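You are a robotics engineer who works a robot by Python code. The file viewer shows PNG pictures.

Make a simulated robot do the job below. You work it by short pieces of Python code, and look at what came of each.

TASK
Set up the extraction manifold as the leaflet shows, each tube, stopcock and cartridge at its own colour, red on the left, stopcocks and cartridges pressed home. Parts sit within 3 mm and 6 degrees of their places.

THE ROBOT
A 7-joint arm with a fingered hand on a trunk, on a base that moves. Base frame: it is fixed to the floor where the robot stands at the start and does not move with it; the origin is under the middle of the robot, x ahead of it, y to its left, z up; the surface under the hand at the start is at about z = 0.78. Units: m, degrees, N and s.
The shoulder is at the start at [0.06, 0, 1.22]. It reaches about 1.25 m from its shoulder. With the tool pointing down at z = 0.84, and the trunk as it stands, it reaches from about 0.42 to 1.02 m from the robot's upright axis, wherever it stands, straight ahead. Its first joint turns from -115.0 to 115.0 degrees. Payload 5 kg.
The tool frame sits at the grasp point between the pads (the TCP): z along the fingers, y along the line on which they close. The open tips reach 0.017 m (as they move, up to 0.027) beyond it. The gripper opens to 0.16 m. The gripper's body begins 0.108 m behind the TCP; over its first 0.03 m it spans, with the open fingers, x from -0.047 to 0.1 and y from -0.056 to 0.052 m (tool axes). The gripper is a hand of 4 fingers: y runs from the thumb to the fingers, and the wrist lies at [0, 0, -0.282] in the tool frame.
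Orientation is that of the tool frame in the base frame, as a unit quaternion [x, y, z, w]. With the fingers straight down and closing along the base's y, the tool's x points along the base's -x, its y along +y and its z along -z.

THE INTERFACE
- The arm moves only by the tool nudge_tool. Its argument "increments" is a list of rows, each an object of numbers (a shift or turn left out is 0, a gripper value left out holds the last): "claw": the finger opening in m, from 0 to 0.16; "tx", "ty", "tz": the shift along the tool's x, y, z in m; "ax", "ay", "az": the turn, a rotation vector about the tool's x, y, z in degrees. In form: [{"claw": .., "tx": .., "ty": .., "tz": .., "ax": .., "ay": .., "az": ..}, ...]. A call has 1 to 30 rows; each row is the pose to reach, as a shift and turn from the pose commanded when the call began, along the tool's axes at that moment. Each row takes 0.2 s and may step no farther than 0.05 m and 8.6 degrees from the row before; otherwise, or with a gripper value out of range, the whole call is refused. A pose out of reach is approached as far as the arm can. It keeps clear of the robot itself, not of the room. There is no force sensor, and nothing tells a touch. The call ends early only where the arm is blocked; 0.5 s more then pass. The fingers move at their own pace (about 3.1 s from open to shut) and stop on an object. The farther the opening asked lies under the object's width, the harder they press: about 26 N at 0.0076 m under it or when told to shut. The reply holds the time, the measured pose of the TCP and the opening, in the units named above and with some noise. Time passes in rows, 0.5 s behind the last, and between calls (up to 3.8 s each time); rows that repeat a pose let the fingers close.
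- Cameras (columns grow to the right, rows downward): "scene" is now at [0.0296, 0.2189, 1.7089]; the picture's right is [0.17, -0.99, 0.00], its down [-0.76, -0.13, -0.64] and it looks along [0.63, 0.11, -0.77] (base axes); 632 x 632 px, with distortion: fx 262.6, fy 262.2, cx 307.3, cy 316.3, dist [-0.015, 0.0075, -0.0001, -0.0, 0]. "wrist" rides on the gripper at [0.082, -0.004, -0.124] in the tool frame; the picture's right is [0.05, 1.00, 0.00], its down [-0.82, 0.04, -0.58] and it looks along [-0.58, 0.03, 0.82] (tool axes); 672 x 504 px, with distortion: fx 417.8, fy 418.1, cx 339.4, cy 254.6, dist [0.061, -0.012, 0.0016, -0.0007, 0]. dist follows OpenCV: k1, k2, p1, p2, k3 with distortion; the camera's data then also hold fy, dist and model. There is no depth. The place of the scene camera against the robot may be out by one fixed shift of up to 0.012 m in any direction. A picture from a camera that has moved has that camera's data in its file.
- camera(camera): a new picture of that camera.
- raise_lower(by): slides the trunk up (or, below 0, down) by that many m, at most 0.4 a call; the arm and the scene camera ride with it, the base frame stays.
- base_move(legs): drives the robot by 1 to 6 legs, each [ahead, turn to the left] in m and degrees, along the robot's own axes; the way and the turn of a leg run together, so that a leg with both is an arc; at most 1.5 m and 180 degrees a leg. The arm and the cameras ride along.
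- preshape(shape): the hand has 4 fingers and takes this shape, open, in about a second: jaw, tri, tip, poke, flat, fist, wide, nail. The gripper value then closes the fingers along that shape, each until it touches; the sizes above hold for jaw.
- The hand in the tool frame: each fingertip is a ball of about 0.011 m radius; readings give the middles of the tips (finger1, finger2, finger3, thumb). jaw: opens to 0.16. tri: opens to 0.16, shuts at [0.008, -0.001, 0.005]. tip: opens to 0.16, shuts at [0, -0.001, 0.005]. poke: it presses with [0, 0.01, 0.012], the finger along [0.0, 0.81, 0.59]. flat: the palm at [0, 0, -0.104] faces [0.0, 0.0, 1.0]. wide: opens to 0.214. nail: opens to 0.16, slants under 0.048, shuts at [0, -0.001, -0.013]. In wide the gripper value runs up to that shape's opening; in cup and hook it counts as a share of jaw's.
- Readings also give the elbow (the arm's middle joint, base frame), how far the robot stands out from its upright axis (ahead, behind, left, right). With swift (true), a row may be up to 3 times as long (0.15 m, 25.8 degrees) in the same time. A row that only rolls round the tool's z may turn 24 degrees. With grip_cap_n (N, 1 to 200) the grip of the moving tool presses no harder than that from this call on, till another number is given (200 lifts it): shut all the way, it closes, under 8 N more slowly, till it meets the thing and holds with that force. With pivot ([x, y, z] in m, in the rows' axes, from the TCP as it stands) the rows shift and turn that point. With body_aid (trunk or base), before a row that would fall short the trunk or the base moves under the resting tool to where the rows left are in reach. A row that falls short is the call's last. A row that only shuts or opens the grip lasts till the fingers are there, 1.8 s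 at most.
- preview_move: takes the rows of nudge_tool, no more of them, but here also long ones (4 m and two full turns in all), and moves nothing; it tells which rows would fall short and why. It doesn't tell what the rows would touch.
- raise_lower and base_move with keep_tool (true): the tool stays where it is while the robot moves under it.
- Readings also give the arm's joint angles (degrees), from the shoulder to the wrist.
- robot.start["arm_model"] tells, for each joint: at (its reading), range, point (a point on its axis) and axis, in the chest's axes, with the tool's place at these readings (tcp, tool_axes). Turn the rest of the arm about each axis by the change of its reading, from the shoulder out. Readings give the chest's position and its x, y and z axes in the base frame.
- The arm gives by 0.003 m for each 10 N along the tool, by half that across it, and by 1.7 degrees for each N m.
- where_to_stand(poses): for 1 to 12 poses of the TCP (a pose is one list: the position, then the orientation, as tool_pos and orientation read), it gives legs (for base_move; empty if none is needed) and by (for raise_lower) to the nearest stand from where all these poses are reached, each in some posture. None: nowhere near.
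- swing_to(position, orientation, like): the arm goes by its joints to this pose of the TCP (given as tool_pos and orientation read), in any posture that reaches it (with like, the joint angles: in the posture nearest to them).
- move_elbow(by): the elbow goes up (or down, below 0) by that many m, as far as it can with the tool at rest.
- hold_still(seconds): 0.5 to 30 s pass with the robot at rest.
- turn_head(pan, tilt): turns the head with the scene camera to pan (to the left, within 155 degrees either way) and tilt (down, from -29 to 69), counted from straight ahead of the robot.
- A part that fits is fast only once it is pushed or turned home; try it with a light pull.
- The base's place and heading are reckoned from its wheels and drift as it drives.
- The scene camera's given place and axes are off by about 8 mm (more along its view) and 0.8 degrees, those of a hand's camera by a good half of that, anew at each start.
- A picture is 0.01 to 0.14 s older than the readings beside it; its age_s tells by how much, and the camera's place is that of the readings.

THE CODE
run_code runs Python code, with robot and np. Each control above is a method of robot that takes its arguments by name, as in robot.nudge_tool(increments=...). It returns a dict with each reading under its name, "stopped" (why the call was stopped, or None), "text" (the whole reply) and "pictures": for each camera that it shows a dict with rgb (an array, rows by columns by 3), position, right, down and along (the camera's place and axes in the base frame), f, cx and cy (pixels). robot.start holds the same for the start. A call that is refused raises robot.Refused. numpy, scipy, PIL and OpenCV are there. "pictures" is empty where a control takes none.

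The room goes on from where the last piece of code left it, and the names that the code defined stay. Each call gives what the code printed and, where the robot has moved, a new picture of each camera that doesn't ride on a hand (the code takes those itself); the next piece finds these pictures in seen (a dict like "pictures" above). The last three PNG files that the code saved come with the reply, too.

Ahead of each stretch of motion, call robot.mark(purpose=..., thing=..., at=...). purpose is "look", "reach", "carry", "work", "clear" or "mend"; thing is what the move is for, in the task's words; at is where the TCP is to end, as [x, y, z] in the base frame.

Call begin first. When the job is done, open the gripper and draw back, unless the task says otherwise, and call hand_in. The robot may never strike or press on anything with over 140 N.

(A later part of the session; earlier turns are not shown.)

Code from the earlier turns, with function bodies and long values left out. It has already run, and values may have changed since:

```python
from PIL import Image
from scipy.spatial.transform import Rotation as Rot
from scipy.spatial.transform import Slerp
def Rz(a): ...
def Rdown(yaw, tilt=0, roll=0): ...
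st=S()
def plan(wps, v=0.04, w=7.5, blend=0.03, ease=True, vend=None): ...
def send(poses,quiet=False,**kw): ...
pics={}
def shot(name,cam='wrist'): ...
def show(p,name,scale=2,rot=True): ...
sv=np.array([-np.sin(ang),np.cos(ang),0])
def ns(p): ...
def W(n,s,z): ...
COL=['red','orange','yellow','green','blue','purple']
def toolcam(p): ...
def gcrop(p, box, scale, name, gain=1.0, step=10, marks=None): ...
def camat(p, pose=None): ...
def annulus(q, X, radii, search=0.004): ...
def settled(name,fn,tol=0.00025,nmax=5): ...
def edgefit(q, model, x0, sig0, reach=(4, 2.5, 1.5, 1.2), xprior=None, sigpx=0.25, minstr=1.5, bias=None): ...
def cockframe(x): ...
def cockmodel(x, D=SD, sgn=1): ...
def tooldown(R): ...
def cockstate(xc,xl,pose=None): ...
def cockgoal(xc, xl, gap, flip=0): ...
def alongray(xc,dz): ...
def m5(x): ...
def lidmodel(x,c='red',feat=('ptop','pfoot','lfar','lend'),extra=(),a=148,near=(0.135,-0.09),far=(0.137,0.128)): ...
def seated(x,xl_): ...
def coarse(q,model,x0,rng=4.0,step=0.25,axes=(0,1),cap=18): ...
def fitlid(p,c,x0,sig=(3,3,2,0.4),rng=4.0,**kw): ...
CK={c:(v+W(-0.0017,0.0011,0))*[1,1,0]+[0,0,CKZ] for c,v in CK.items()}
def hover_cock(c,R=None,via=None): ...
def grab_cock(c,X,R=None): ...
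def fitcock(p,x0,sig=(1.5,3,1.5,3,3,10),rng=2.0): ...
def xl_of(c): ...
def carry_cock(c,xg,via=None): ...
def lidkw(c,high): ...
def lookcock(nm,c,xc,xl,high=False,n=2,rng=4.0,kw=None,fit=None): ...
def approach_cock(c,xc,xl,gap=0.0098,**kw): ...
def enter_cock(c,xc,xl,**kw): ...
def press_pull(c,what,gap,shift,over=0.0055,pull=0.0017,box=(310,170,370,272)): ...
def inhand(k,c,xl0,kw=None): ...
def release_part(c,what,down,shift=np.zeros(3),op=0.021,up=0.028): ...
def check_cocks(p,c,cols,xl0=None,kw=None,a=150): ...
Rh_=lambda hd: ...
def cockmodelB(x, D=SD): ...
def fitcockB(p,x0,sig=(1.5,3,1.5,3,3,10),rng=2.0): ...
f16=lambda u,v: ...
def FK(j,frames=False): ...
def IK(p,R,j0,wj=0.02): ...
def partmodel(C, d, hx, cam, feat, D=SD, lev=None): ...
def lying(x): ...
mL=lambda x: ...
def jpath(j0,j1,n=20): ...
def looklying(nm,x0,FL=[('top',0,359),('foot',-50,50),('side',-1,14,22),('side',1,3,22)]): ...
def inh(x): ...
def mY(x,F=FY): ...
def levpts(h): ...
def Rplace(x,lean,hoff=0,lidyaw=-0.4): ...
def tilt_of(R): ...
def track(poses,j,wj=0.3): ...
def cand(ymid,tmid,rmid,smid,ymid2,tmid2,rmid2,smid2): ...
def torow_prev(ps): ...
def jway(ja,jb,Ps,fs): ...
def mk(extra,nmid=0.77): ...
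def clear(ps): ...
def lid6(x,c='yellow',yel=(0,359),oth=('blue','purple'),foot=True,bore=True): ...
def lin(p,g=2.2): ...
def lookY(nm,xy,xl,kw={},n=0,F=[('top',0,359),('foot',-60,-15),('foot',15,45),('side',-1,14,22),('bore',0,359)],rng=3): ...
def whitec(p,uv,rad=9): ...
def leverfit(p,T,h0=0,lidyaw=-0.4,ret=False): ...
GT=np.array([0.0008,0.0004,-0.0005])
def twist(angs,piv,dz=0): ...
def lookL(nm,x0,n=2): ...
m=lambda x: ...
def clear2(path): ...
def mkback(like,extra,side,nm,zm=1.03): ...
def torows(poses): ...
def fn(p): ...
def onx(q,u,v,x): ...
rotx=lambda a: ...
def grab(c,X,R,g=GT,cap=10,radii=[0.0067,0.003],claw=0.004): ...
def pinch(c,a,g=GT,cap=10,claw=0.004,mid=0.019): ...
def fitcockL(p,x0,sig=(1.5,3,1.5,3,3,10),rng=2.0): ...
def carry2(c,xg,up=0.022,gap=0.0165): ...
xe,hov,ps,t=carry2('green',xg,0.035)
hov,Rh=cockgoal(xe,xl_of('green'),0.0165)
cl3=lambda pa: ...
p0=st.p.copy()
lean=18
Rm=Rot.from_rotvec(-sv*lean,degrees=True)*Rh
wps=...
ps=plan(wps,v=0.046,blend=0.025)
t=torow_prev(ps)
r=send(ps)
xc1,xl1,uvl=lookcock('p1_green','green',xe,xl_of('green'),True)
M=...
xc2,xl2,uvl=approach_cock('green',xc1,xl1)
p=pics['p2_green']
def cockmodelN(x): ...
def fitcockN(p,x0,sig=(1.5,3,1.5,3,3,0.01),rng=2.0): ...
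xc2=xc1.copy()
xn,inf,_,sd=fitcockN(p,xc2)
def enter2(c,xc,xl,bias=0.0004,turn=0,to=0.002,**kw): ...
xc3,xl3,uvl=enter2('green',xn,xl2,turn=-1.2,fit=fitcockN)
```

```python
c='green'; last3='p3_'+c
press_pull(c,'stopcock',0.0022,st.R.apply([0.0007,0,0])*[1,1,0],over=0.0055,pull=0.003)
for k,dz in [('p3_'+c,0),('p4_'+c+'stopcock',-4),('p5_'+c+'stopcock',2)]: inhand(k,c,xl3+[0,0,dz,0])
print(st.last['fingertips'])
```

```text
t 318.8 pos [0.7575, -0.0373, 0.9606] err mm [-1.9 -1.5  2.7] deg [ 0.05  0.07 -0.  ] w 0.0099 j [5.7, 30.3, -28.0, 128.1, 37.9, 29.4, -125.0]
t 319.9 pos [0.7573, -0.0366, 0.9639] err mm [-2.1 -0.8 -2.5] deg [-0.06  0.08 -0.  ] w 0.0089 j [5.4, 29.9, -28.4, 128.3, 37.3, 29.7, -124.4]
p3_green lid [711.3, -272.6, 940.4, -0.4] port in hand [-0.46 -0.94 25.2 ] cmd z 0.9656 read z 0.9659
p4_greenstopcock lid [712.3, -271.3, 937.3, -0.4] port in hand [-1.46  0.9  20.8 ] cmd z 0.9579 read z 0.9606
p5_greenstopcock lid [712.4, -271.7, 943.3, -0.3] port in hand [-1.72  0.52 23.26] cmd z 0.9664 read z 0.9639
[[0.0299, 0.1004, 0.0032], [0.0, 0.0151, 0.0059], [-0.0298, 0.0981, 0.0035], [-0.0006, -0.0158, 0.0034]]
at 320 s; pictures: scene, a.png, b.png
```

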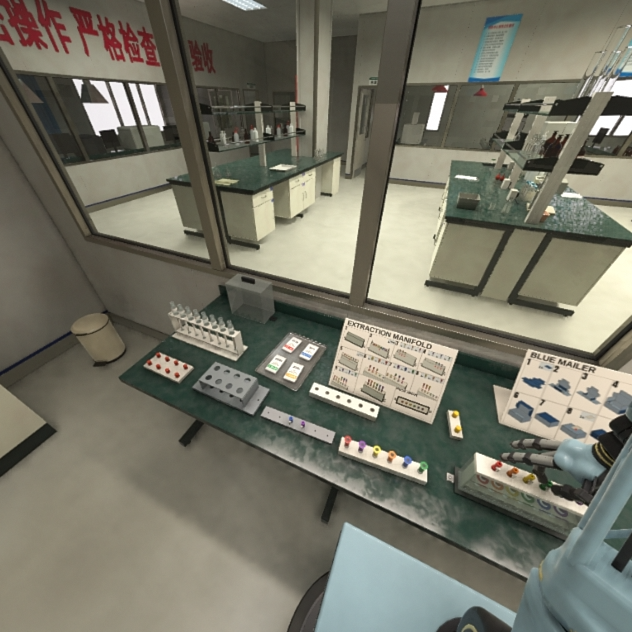

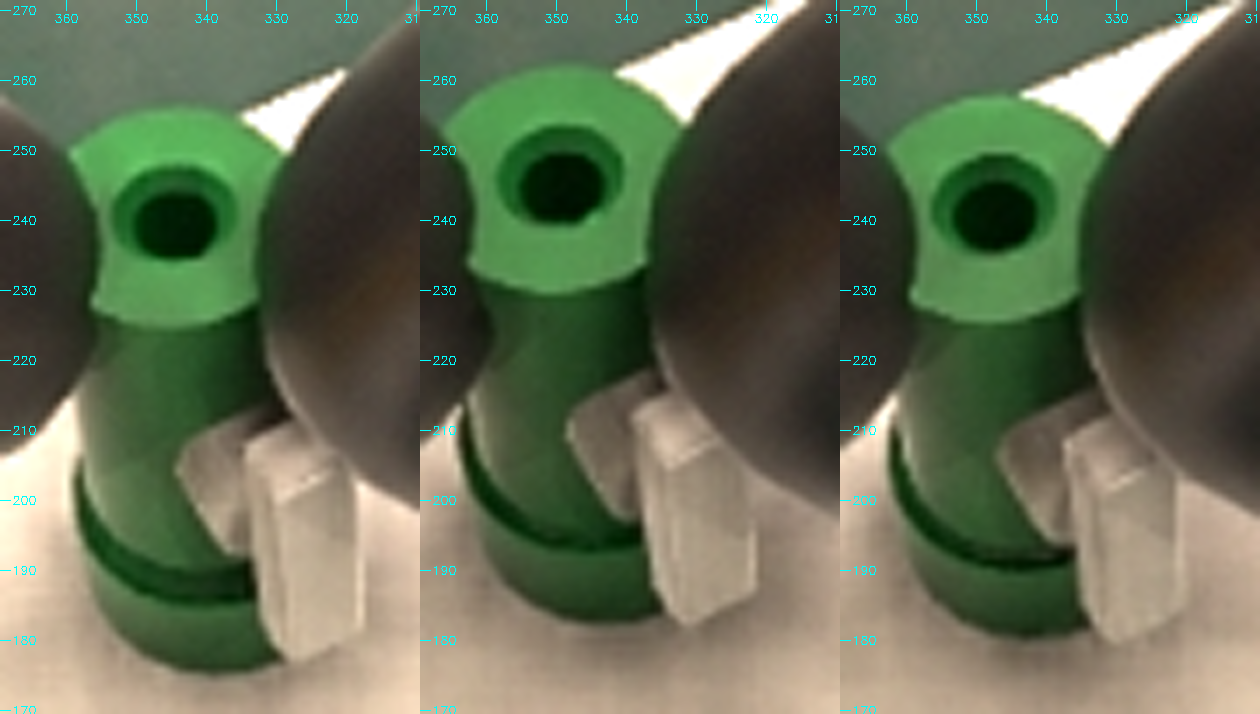

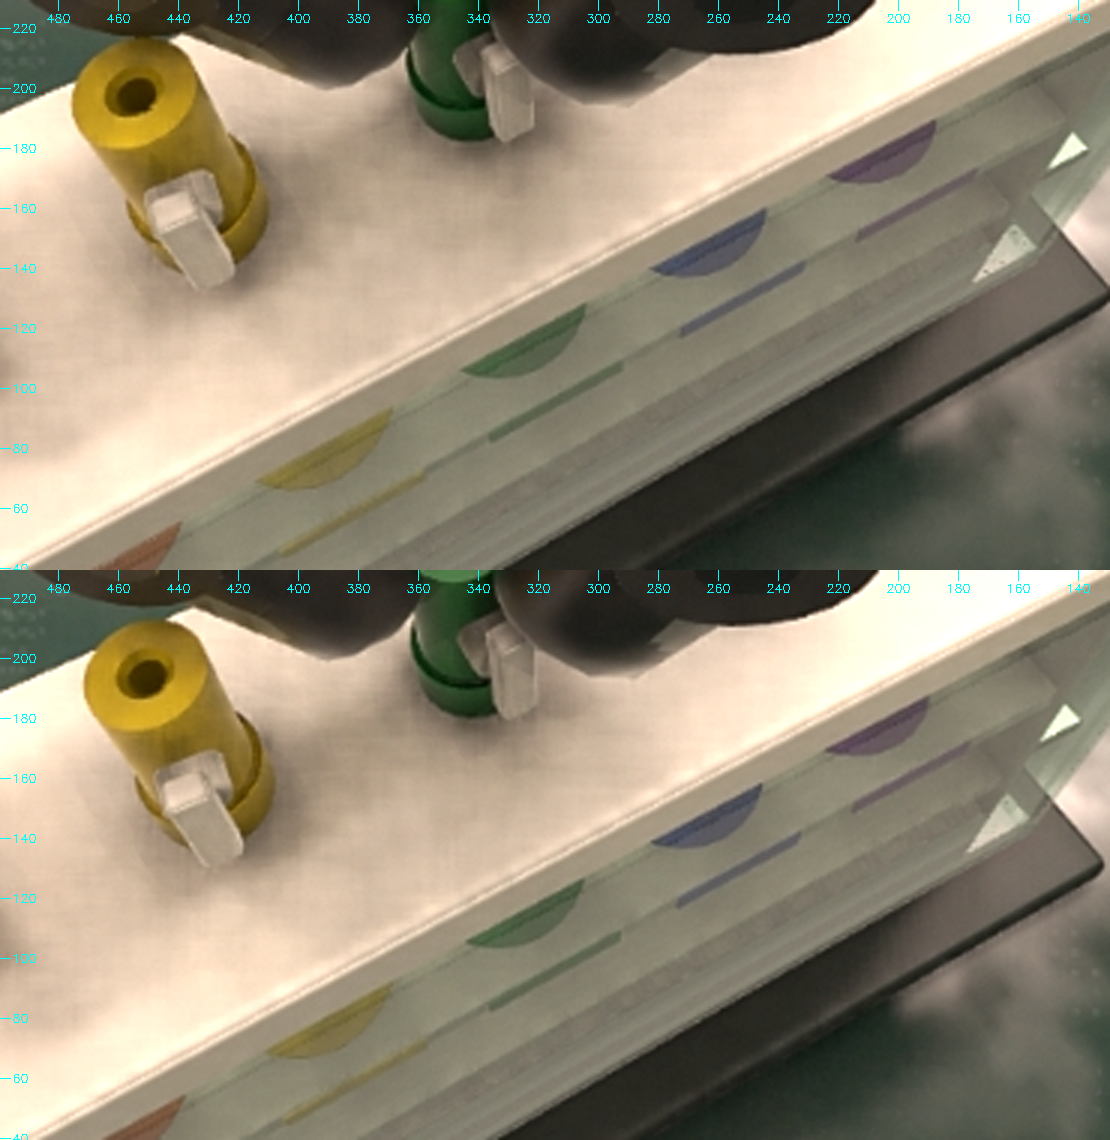

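```python
def release_rows(down,op=0.021,shift=np.zeros(3)):
    p3=st.p.copy()+[0,0,-down]+shift
    return [(p3+[0,0,0.0012],st.R,None),(p3,st.R,None),(p3,st.R,0.013),(p3+[0,0,0.0008],st.R,op-0.003),(p3+[0,0,0.005],st.R,op),(p3+[0,0,0.018],st.R,op)]
def plan_from(pose,wps,**kw):
    sv_=(st.p,st.R,st.claw); st.p,st.R,st.claw=pose
    try: return plan(wps,**kw)
    finally: st.p,st.R,st.claw=sv_
def next_cock(cprev,c,down,R):
    robot.mark(purpose='clear',thing=cprev+' stopcock',at=list(st.p+[0,0,0.018-down]))
    send(release_rows(down),quiet=True); shot('p7_'+cprev)
    tgt=CK[c]-R.apply(GT); robot.mark(purpose='reach',thing=c+' stopcock',at=list(tgt)); s0=st.p@sv
    wps=[(W(0.708,s0+0.03,1.004),R,0.022),(W(0.705,-0.09,1.004),R,0.022),(tgt+W(0.004,-0.07,0.085),R,0.022),(tgt+[0,0,0.024],R,0.022,0.03)]
    ps=plan(wps,v=0.046,blend=0.035); t=torow_prev(ps); print(len(ps),cl3(ps),t); assert t.startswith('every')
    send(ps); out={}
    def fn(p): out['a']=annulus(camat(p),CK[c],[0.0067,0.003],0.005); print(' ',ns(out['a'][0]),round(out['a'][1],3),round(out['a'][2],2)); return out['a'][0]
    p,X=settled('h_'+c,fn,0.0003); assert abs(out['a'][1]-1)<0.035 and out['a'][2]>0.9
    return p,X
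RG=Rdown(18.3+2.2-31)*rotx(-2.0)
p,X=next_cock('green','blue',0.003,RG); show(p,'a.png',2,True); show(pics['p7_green'],'b.png',2,True)
```

```text
19 {'lid': 0.046, 'cart': 0.052, 'leaf': 0.132} every row is in reach
t 326.8 pos [0.4951, 0.6518, 0.8451] err mm [-1.3 -1.  -1. ] deg [-0.05 -0.04 -0.17] w 0.0228 j [-69.9, 50.5, -23.9, 107.2, 40.9, 29.0, -44.2]
  [0.6787 0.4656 0.8226] 1.004 1.61
  [0.6787 0.4656 0.8226] 1.004 1.62
at 327 s; pictures: scene, a.png, b.png
```

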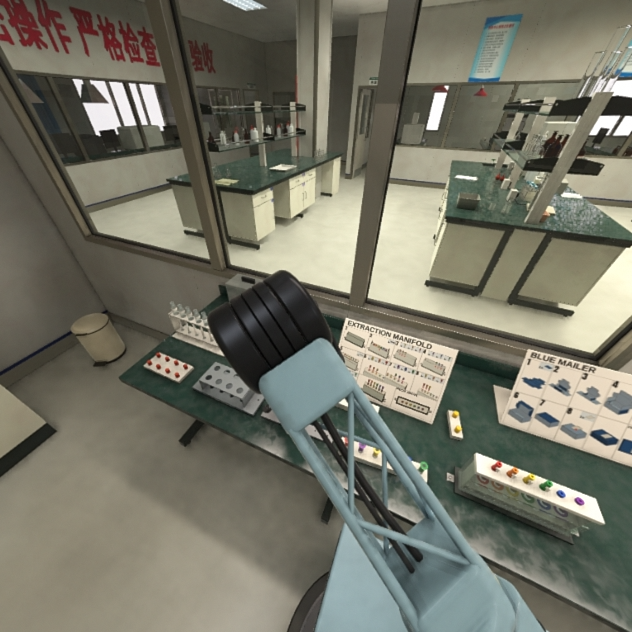

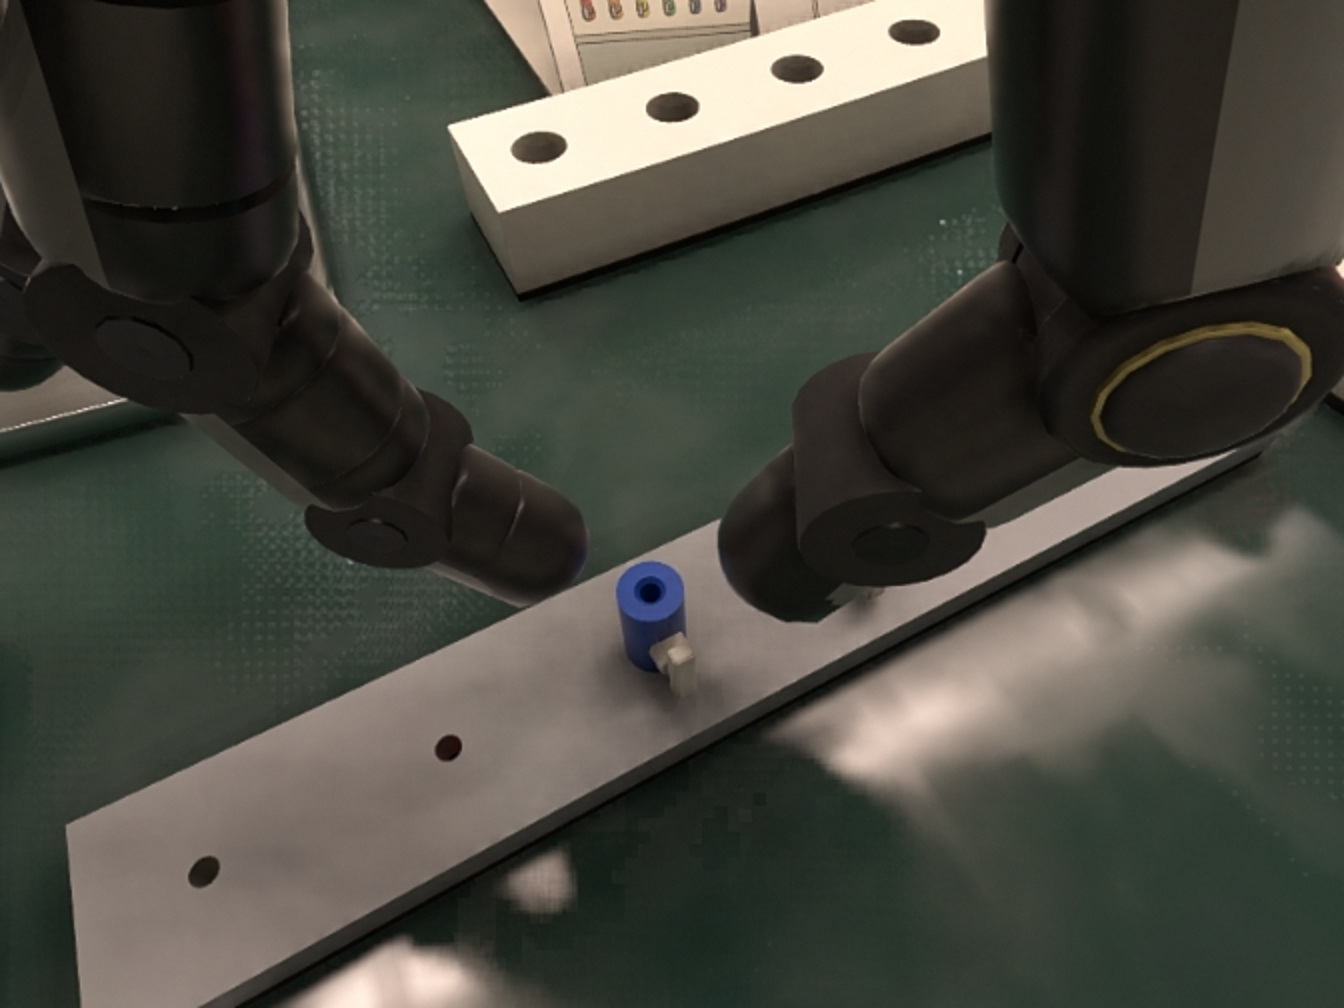

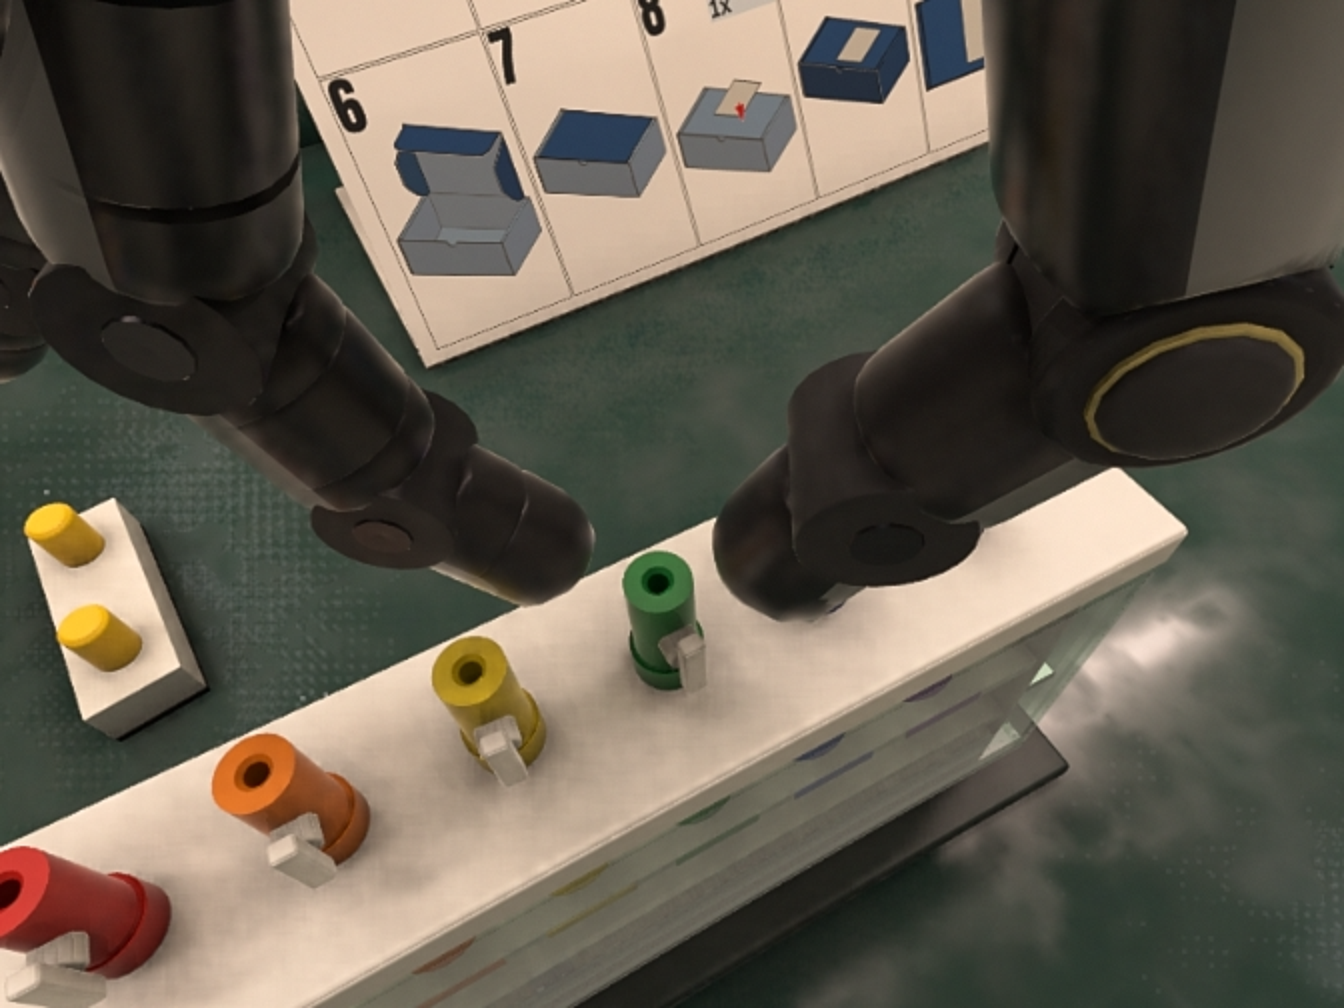

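```python
c='blue'; p,a=grab(c,X,RG); assert np.abs(a[0][:2]-GT[:2]).max()<0.003 and a[2]>1
p=pinch(c,a)
xg,inf,uv,sd=fitcock(p,np.array([0.3,1,-1.0,3,0.3,-30])); print(xg.round(2),inf,sd.round(2))
Image.fromarray(np.hstack([gcrop(p,(305,170,375,270),9,None,1.8),gcrop(p,(305,170,375,270),9,None,1.8,marks=uv)])).save('a.png')
```

```text
t 327.8 pos [0.4973, 0.6534, 0.8212] err mm [-1.6 -1.2 -0.9] deg [-0.05 -0.04 -0.17] w 0.0228 j [-69.1, 53.1, -23.1, 105.9, 42.9, 27.9, -45.8]
before [ 0.78 -0.92 -0.5 ] (np.float64(1.010182950365702), np.float64(1.6003341954989827))
t 329.5 pos [0.4986, 0.654, 0.8221] err mm [-0.1  0.7  0.1] deg [ 0.07 -0.05 -0.29] w 0.0105 j [-69.1, 53.0, -23.1, 106.1, 42.9, 27.7, -45.9]
[[0.03, 0.108, -0.0012], [-0.0008, 0.0134, 0.006], [-0.0302, 0.1087, -0.0026], [0.0001, -0.0163, 0.0035]]
[  1.5    0.79  -1.52   3.72   0.11 -25.52] {'far': -0.03, 'near': -0.08, 'csk': -0.13, 'bore': 0.13, 'side': -0.11, 'foot': -0.06, 'levL': -0.06, 'levR': 0.03, 'levB': 1.33} [0.17 0.03 0.26 0.13 0.15 0.2 ]
at 329 s; pictures: scene, a.png
```

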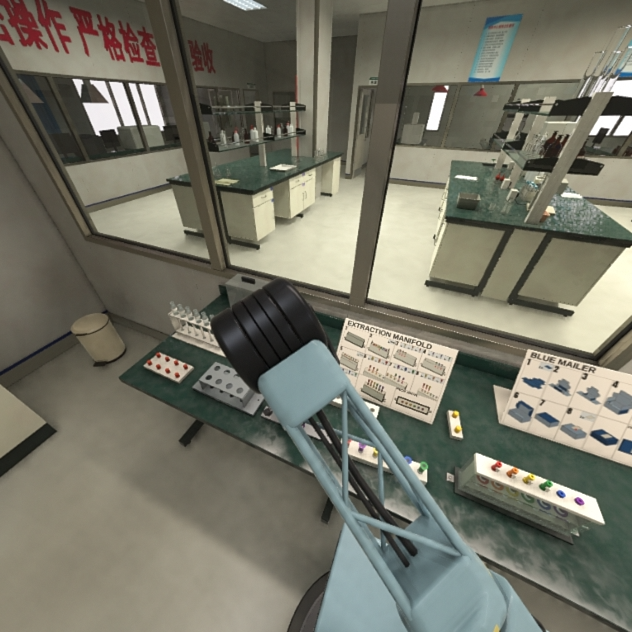

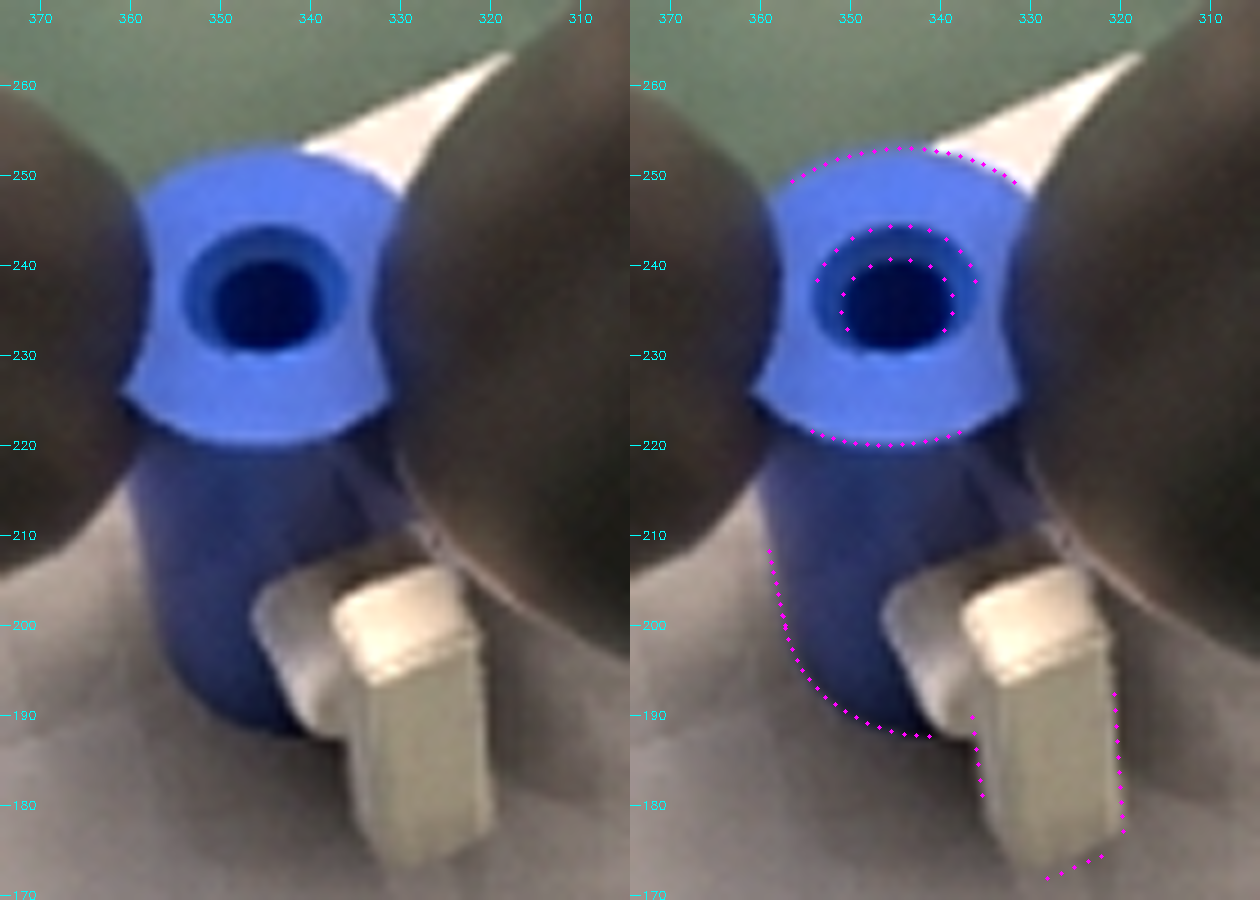

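```python
def carry3(c,xg,up=0.012):
    xe,hov,ps,t=carry2(c,xg,up); assert t.startswith('every')
    robot.mark(purpose='carry',thing=c+' stopcock',at=list(hov-[0,0,0.0165]))
    r=send(ps); print(r['fingertips'])
    xc1,xl1,uvl=lookcock('p1_'+c,c,xe,xl_of(c)+[0,1,1,0],True); gcrop(pics['p1_'+c],(150,20,672,400),2,'b.png',1.0,step=20,marks=uvl)
    return xc1,xl1
xc1,xl1=carry3('blue',xg)
```

```text
24 every row is in reach
t 334.8 pos [0.7737, -0.0728, 0.9774] err mm [-0.6  0.5 -0.3] deg [-0.04  0.02  0.04] w 0.0093 j [5.8, 31.1, -32.3, 124.1, 36.0, 34.9, -130.0]
[[0.0296, 0.0987, 0.0029], [-0.0008, 0.0134, 0.006], [-0.0298, 0.0986, 0.0035], [0.0001, -0.0163, 0.0035]]
lid [709.54, -312.22, 939.33, -0.42] {'ptop': 0.05, 'pfoot': -0.01, 'pbore': -0.44, 'lnear': 0.03, 'yellow0': 0.0, 'green0': 0.02}
part [1.09, 0.8, -1.22, 4.43, -0.41, -25.01] {'far': -0.07, 'near': -0.05, 'csk': -0.15, 'bore': 0.17, 'side': -0.16, 'foot': -0.23, 'levL': 0.1, 'levR': -0.07, 'levB': 0.66}
top [ 1.9  0.7 39.7] foot [ 2.   0.3 15.9] tip [2.  0.2 8.9] handle -0.6
at 335 s; pictures: scene, a.png, b.png
```

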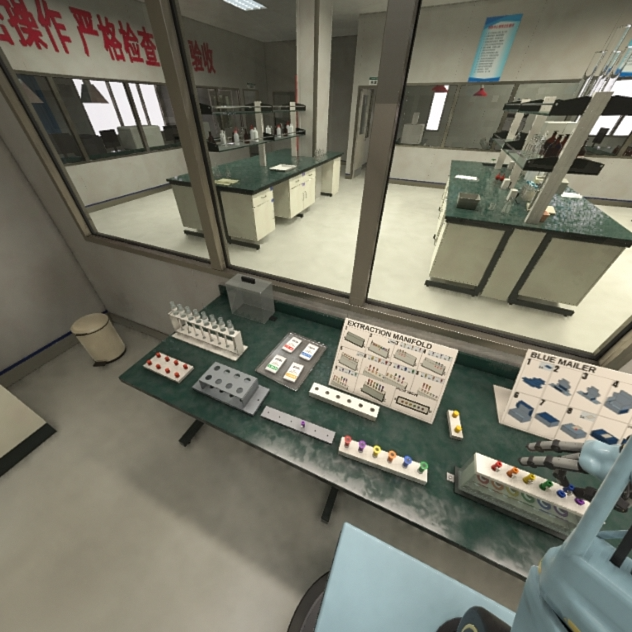

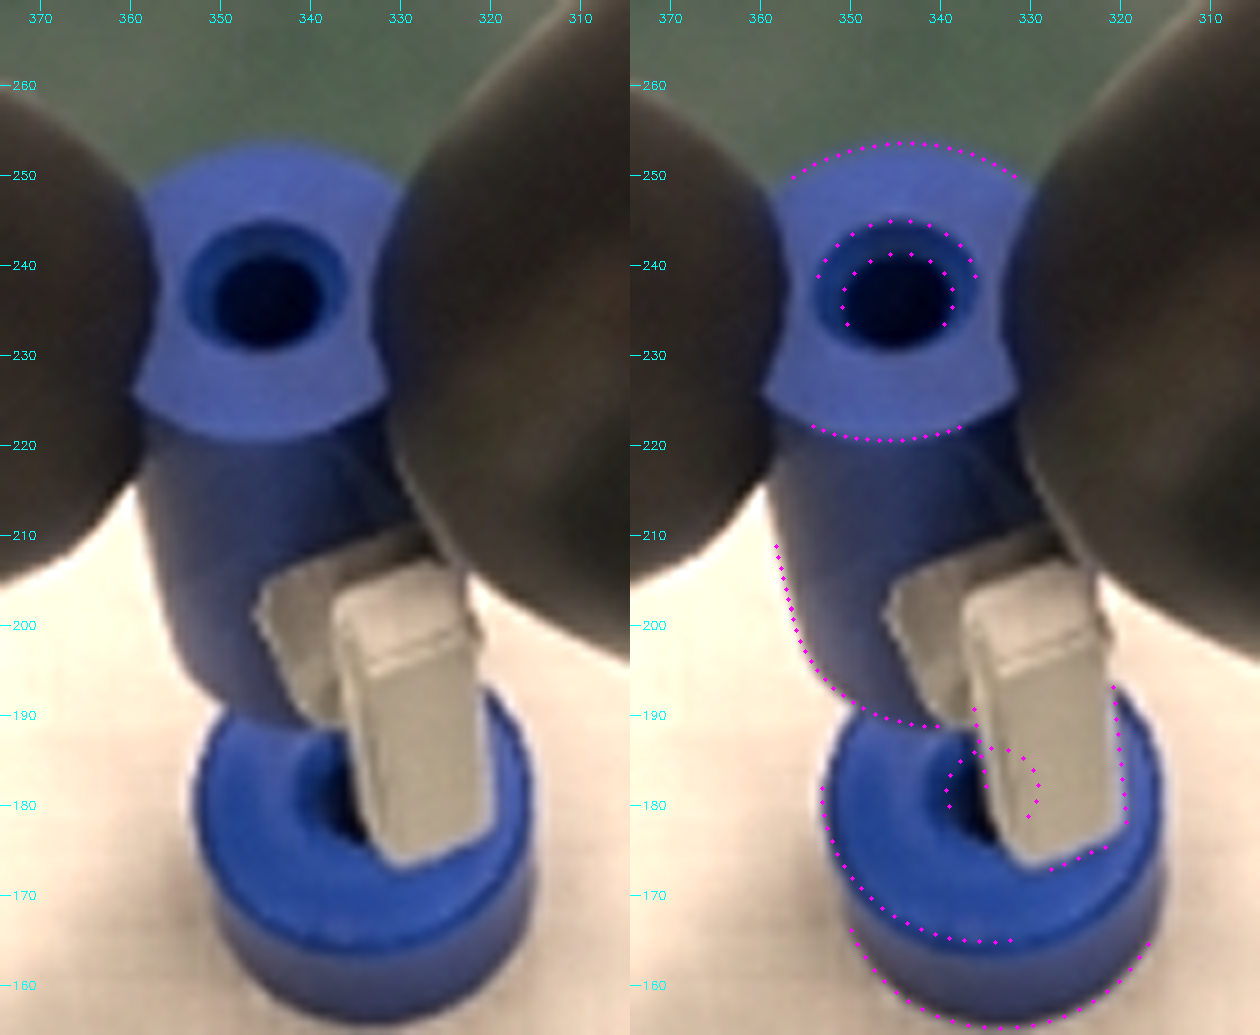

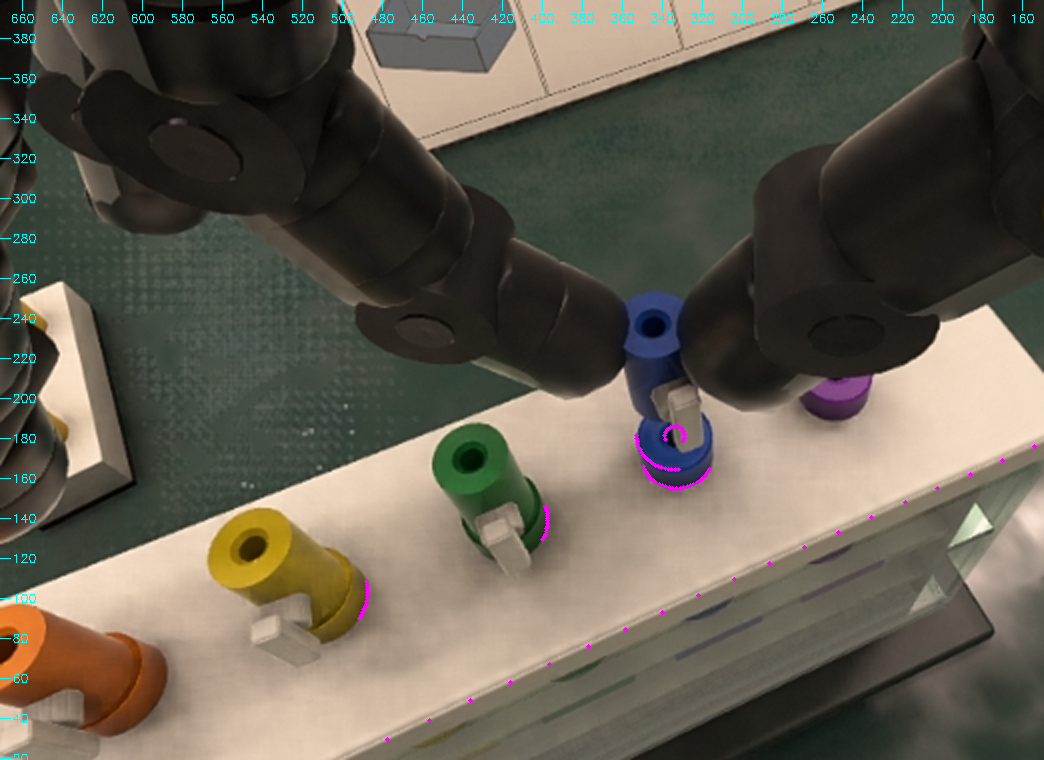

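```python
def handles(p,xl,c,cols,save='b.png'):
    M=[]
    for k,h0 in cols:
        Cc=W(*(xl[:3]*1e-3))-Rz(xl[3]).apply(sv)*(COL.index(k)-COL.index(c))*0.0381+[0,0,0.0238]
        T_,sc,s_=annulus(camat(p),Cc,[0.00673,0.00308],0.002); x,uv=leverfit(p,T_,h0,xl[3]); print(k,'top off',(ns(T_-Cc)*1e3).round(2),round(sc,3),'handle',x.round(2)); M+=list(uv)
    M=np.array(M); lo=np.maximum(M.min(0)-[25,25],0).astype(int); hi=np.minimum(M.max(0)+[35,55],[672,504]).astype(int)
    gcrop(p,(lo[0],lo[1],hi[0],hi[1]),min(8,1300//(hi[0]-lo[0])),save,1.3,marks=M)
handles(pics['p1_blue'],xl1,'blue',[('green',0),('yellow',-4)])
def approach2(c,xc,xl,gap=0.0098,bias=0.0008):
    g=cockgoal(xc,xl,gap); P=g[0]+g[1].apply([bias,0,0])*[1,1,0]
    send([(P+[0,0,0.0045],g[1],None),(P+[0,0,0.0015],g[1],None),(P,g[1],None)])
    return lookcock('p2_'+c,c,xc,xl,fit=fitcockN)
xc2,xl2,uvl=approach2('blue',xc1,xl1)
```

```text
green top off [-0.3 -0.   0. ] 0.998 handle [-1.46  4.6  12.88  1.9   2.41]
yellow top off [-0.2 -0.1  0. ] 0.996 handle [-3.63  4.6  12.9   1.85  2.22]
t 335.7 pos [0.7699, -0.0724, 0.9705] err mm [-2.   2.  -1.1] deg [ 0.02 -0.13  0.  ] w 0.0093 j [7.6, 31.6, -30.9, 124.3, 37.0, 34.7, -132.1]
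lid [709.97, -312.39, 940.26, -0.29] {'ptop': -0.14, 'pfoot': -0.02, 'lnear': 0.08, 'yellow0': 0.04, 'green0': 0.03}
part [1.3, 0.78, -1.52, 4.61, 0.17, -25.01] {'far': 0.05, 'near': -0.0, 'csk': -0.23, 'bore': 0.04, 'side': -0.13, 'foot': -0.05}
top [-1.4  0.6 33. ] foot [-1.6  0.6  9.2] tip [-1.7  0.6  2.2] handle -0.1
at 336 s; pictures: scene, b.png, a.png
```

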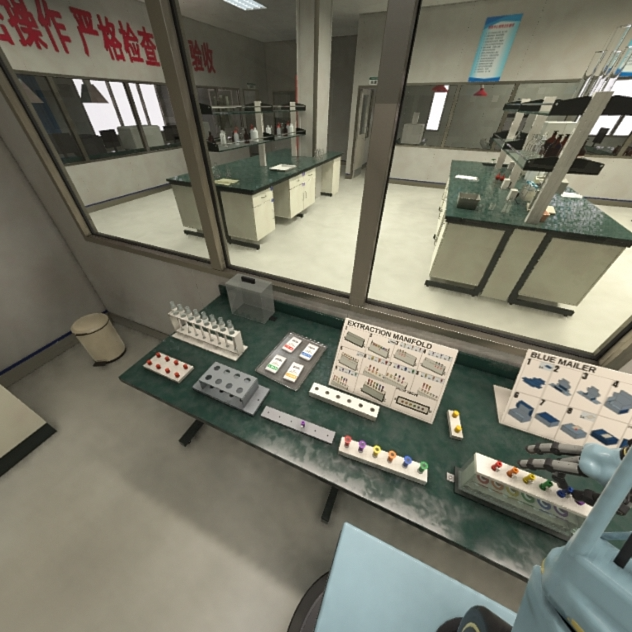

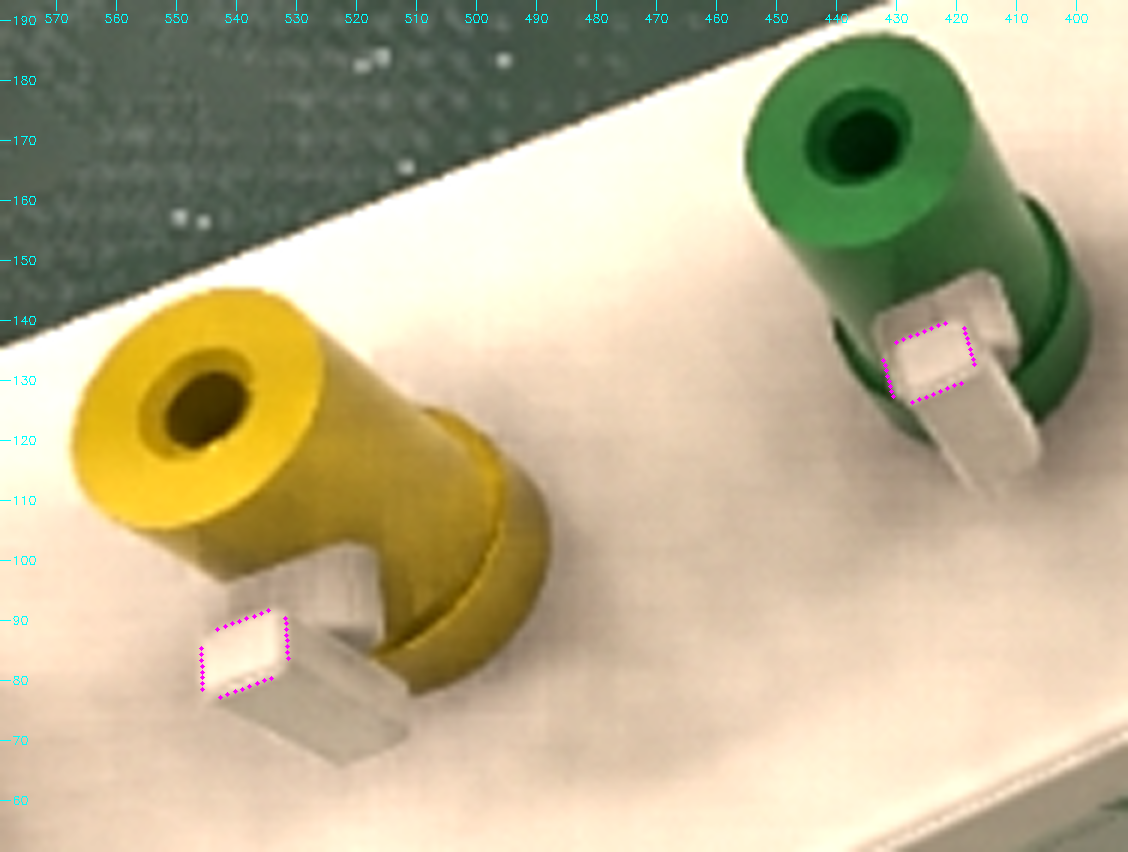

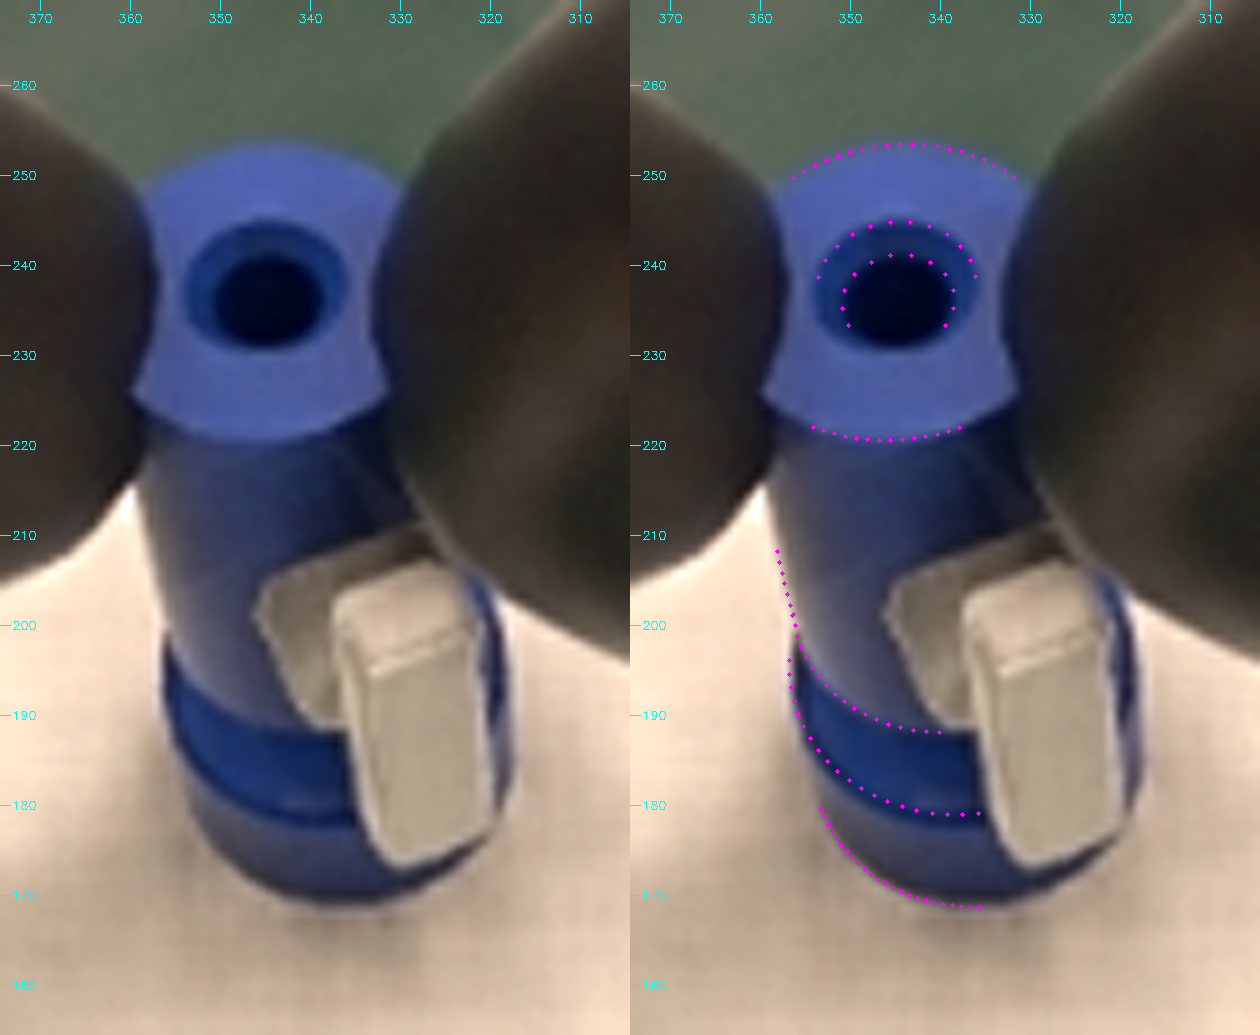

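```python
xc3,xl3,uvl=enter2('blue',xc2,xl2,bias=0.0008,fit=fitcockN)
```

```text
top [-1.4  0.6 33. ] foot [-1.6  0.6  9.2] tip [-1.7  0.6  2.2] handle -0.1
t 336.8 pos [0.771, -0.073, 0.9635] err mm [-1.9  1.3 -1. ] deg [ 0.02 -0.13  0.  ] w 0.0092 j [8.3, 32.3, -30.2, 124.2, 37.6, 34.1, -132.7]
lid [710.47, -311.29, 940.58, -0.3] {'ptop': 0.84, 'pfoot': -0.18, 'lnear': -0.01, 'yellow0': 0.01, 'green0': -0.02}
part [1.34, 0.78, -1.67, 2.59, -0.17, -25.01] {'far': 0.08, 'near': -0.01, 'csk': -0.18, 'bore': 0.04, 'side': -0.01, 'foot': 0.0}
top [-0.9 -0.8 25.6] foot [-0.7 -0.1  1.8] tip [-0.6  0.2 -5.2] handle -0.1
at 337 s; pictures: scene, a.png
```

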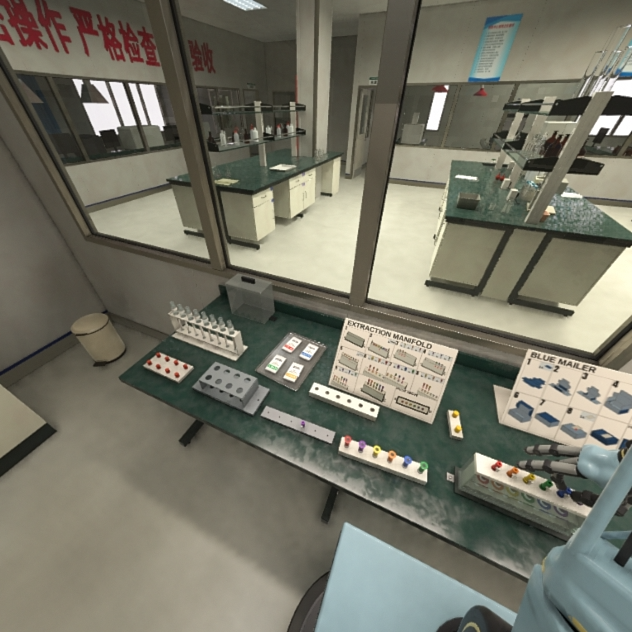

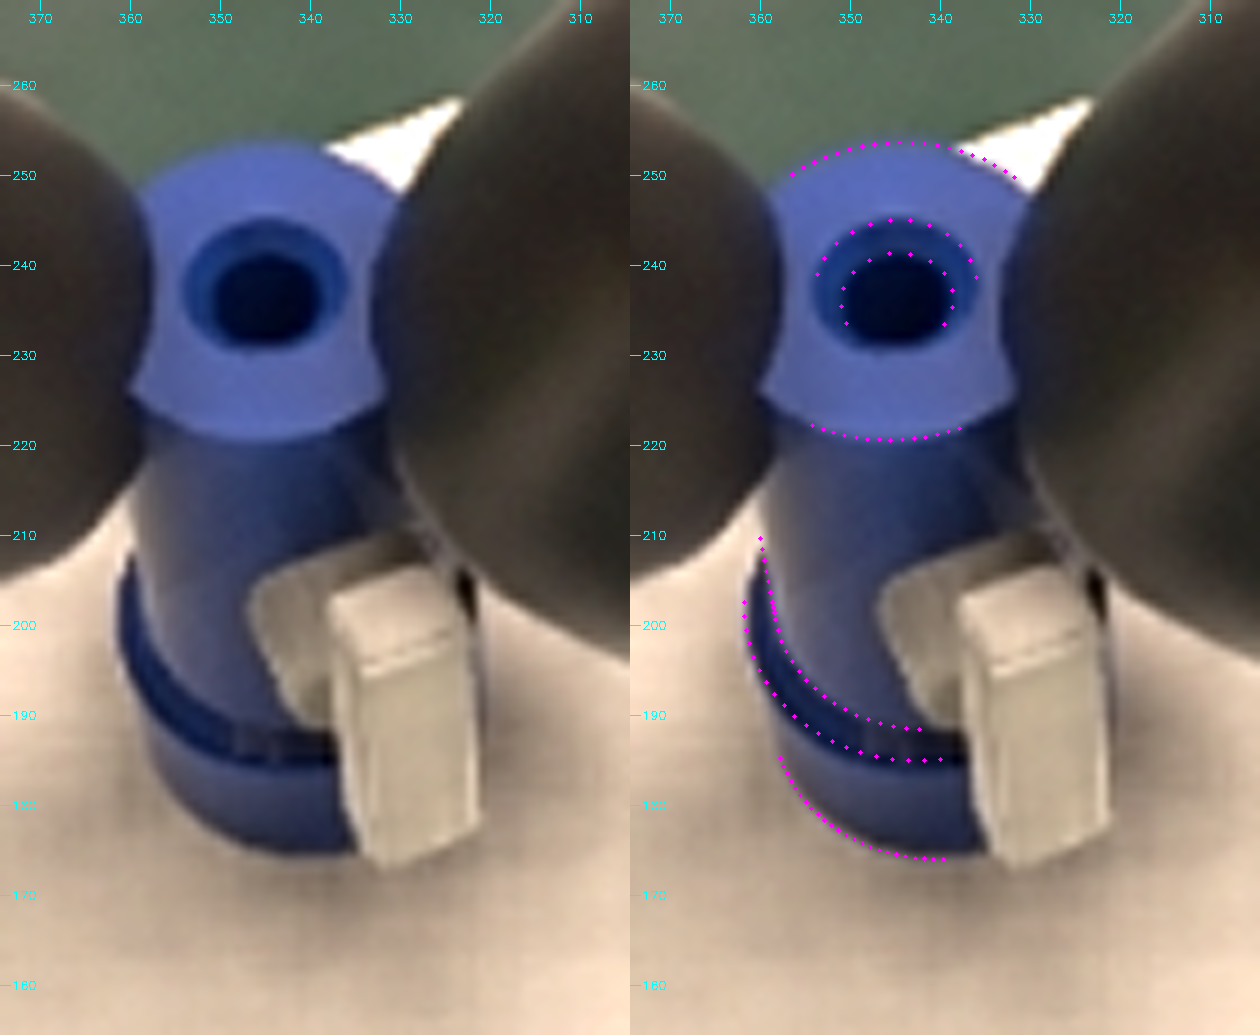

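```python
c='blue'; last3='p3_'+c
press_pull(c,'stopcock',0.0022,W(0.0005,0.0009,0),over=0.005,pull=0.0035)
for k,dz in [('p3_'+c,0),('p4_'+c+'stopcock',-4),('p5_'+c+'stopcock',2)]: inhand(k,c,xl3+[0,0,dz,0])
print(st.last['fingertips'])
```

```text
t 337.9 pos [0.7716, -0.0738, 0.9602] err mm [-1.5 -0.5  2.9] deg [ 0.13 -0.26 -0.  ] w 0.0093 j [8.8, 32.7, -29.6, 124.2, 38.0, 33.6, -133.0]
t 338.9 pos [0.7719, -0.0732, 0.964] err mm [-1.2  0.1 -1.8] deg [ 0.02 -0.13  0.  ] w 0.0095 j [8.4, 32.2, -30.0, 124.2, 37.3, 34.1, -132.3]
p3_blue lid [710.4, -311.3, 940.8, -0.3] port in hand [ 0.68 -0.13 23.77] cmd z 0.9645 read z 0.9635
p4_bluestopcock lid [710.6, -310.7, 937.2, -0.3] port in hand [ 0.86 -0.25 20.14] cmd z 0.9573 read z 0.9602
p5_bluestopcock lid [710.6, -311.8, 943.2, -0.1] port in hand [ 0.34 -1.4  22.51] cmd z 0.9658 read z 0.964
[[0.0297, 0.098, 0.0038], [-0.0008, 0.0134, 0.006], [-0.0298, 0.0958, 0.004], [-0.0009, -0.0167, 0.0041]]
at 339 s; pictures: scene, a.png, b.png
```

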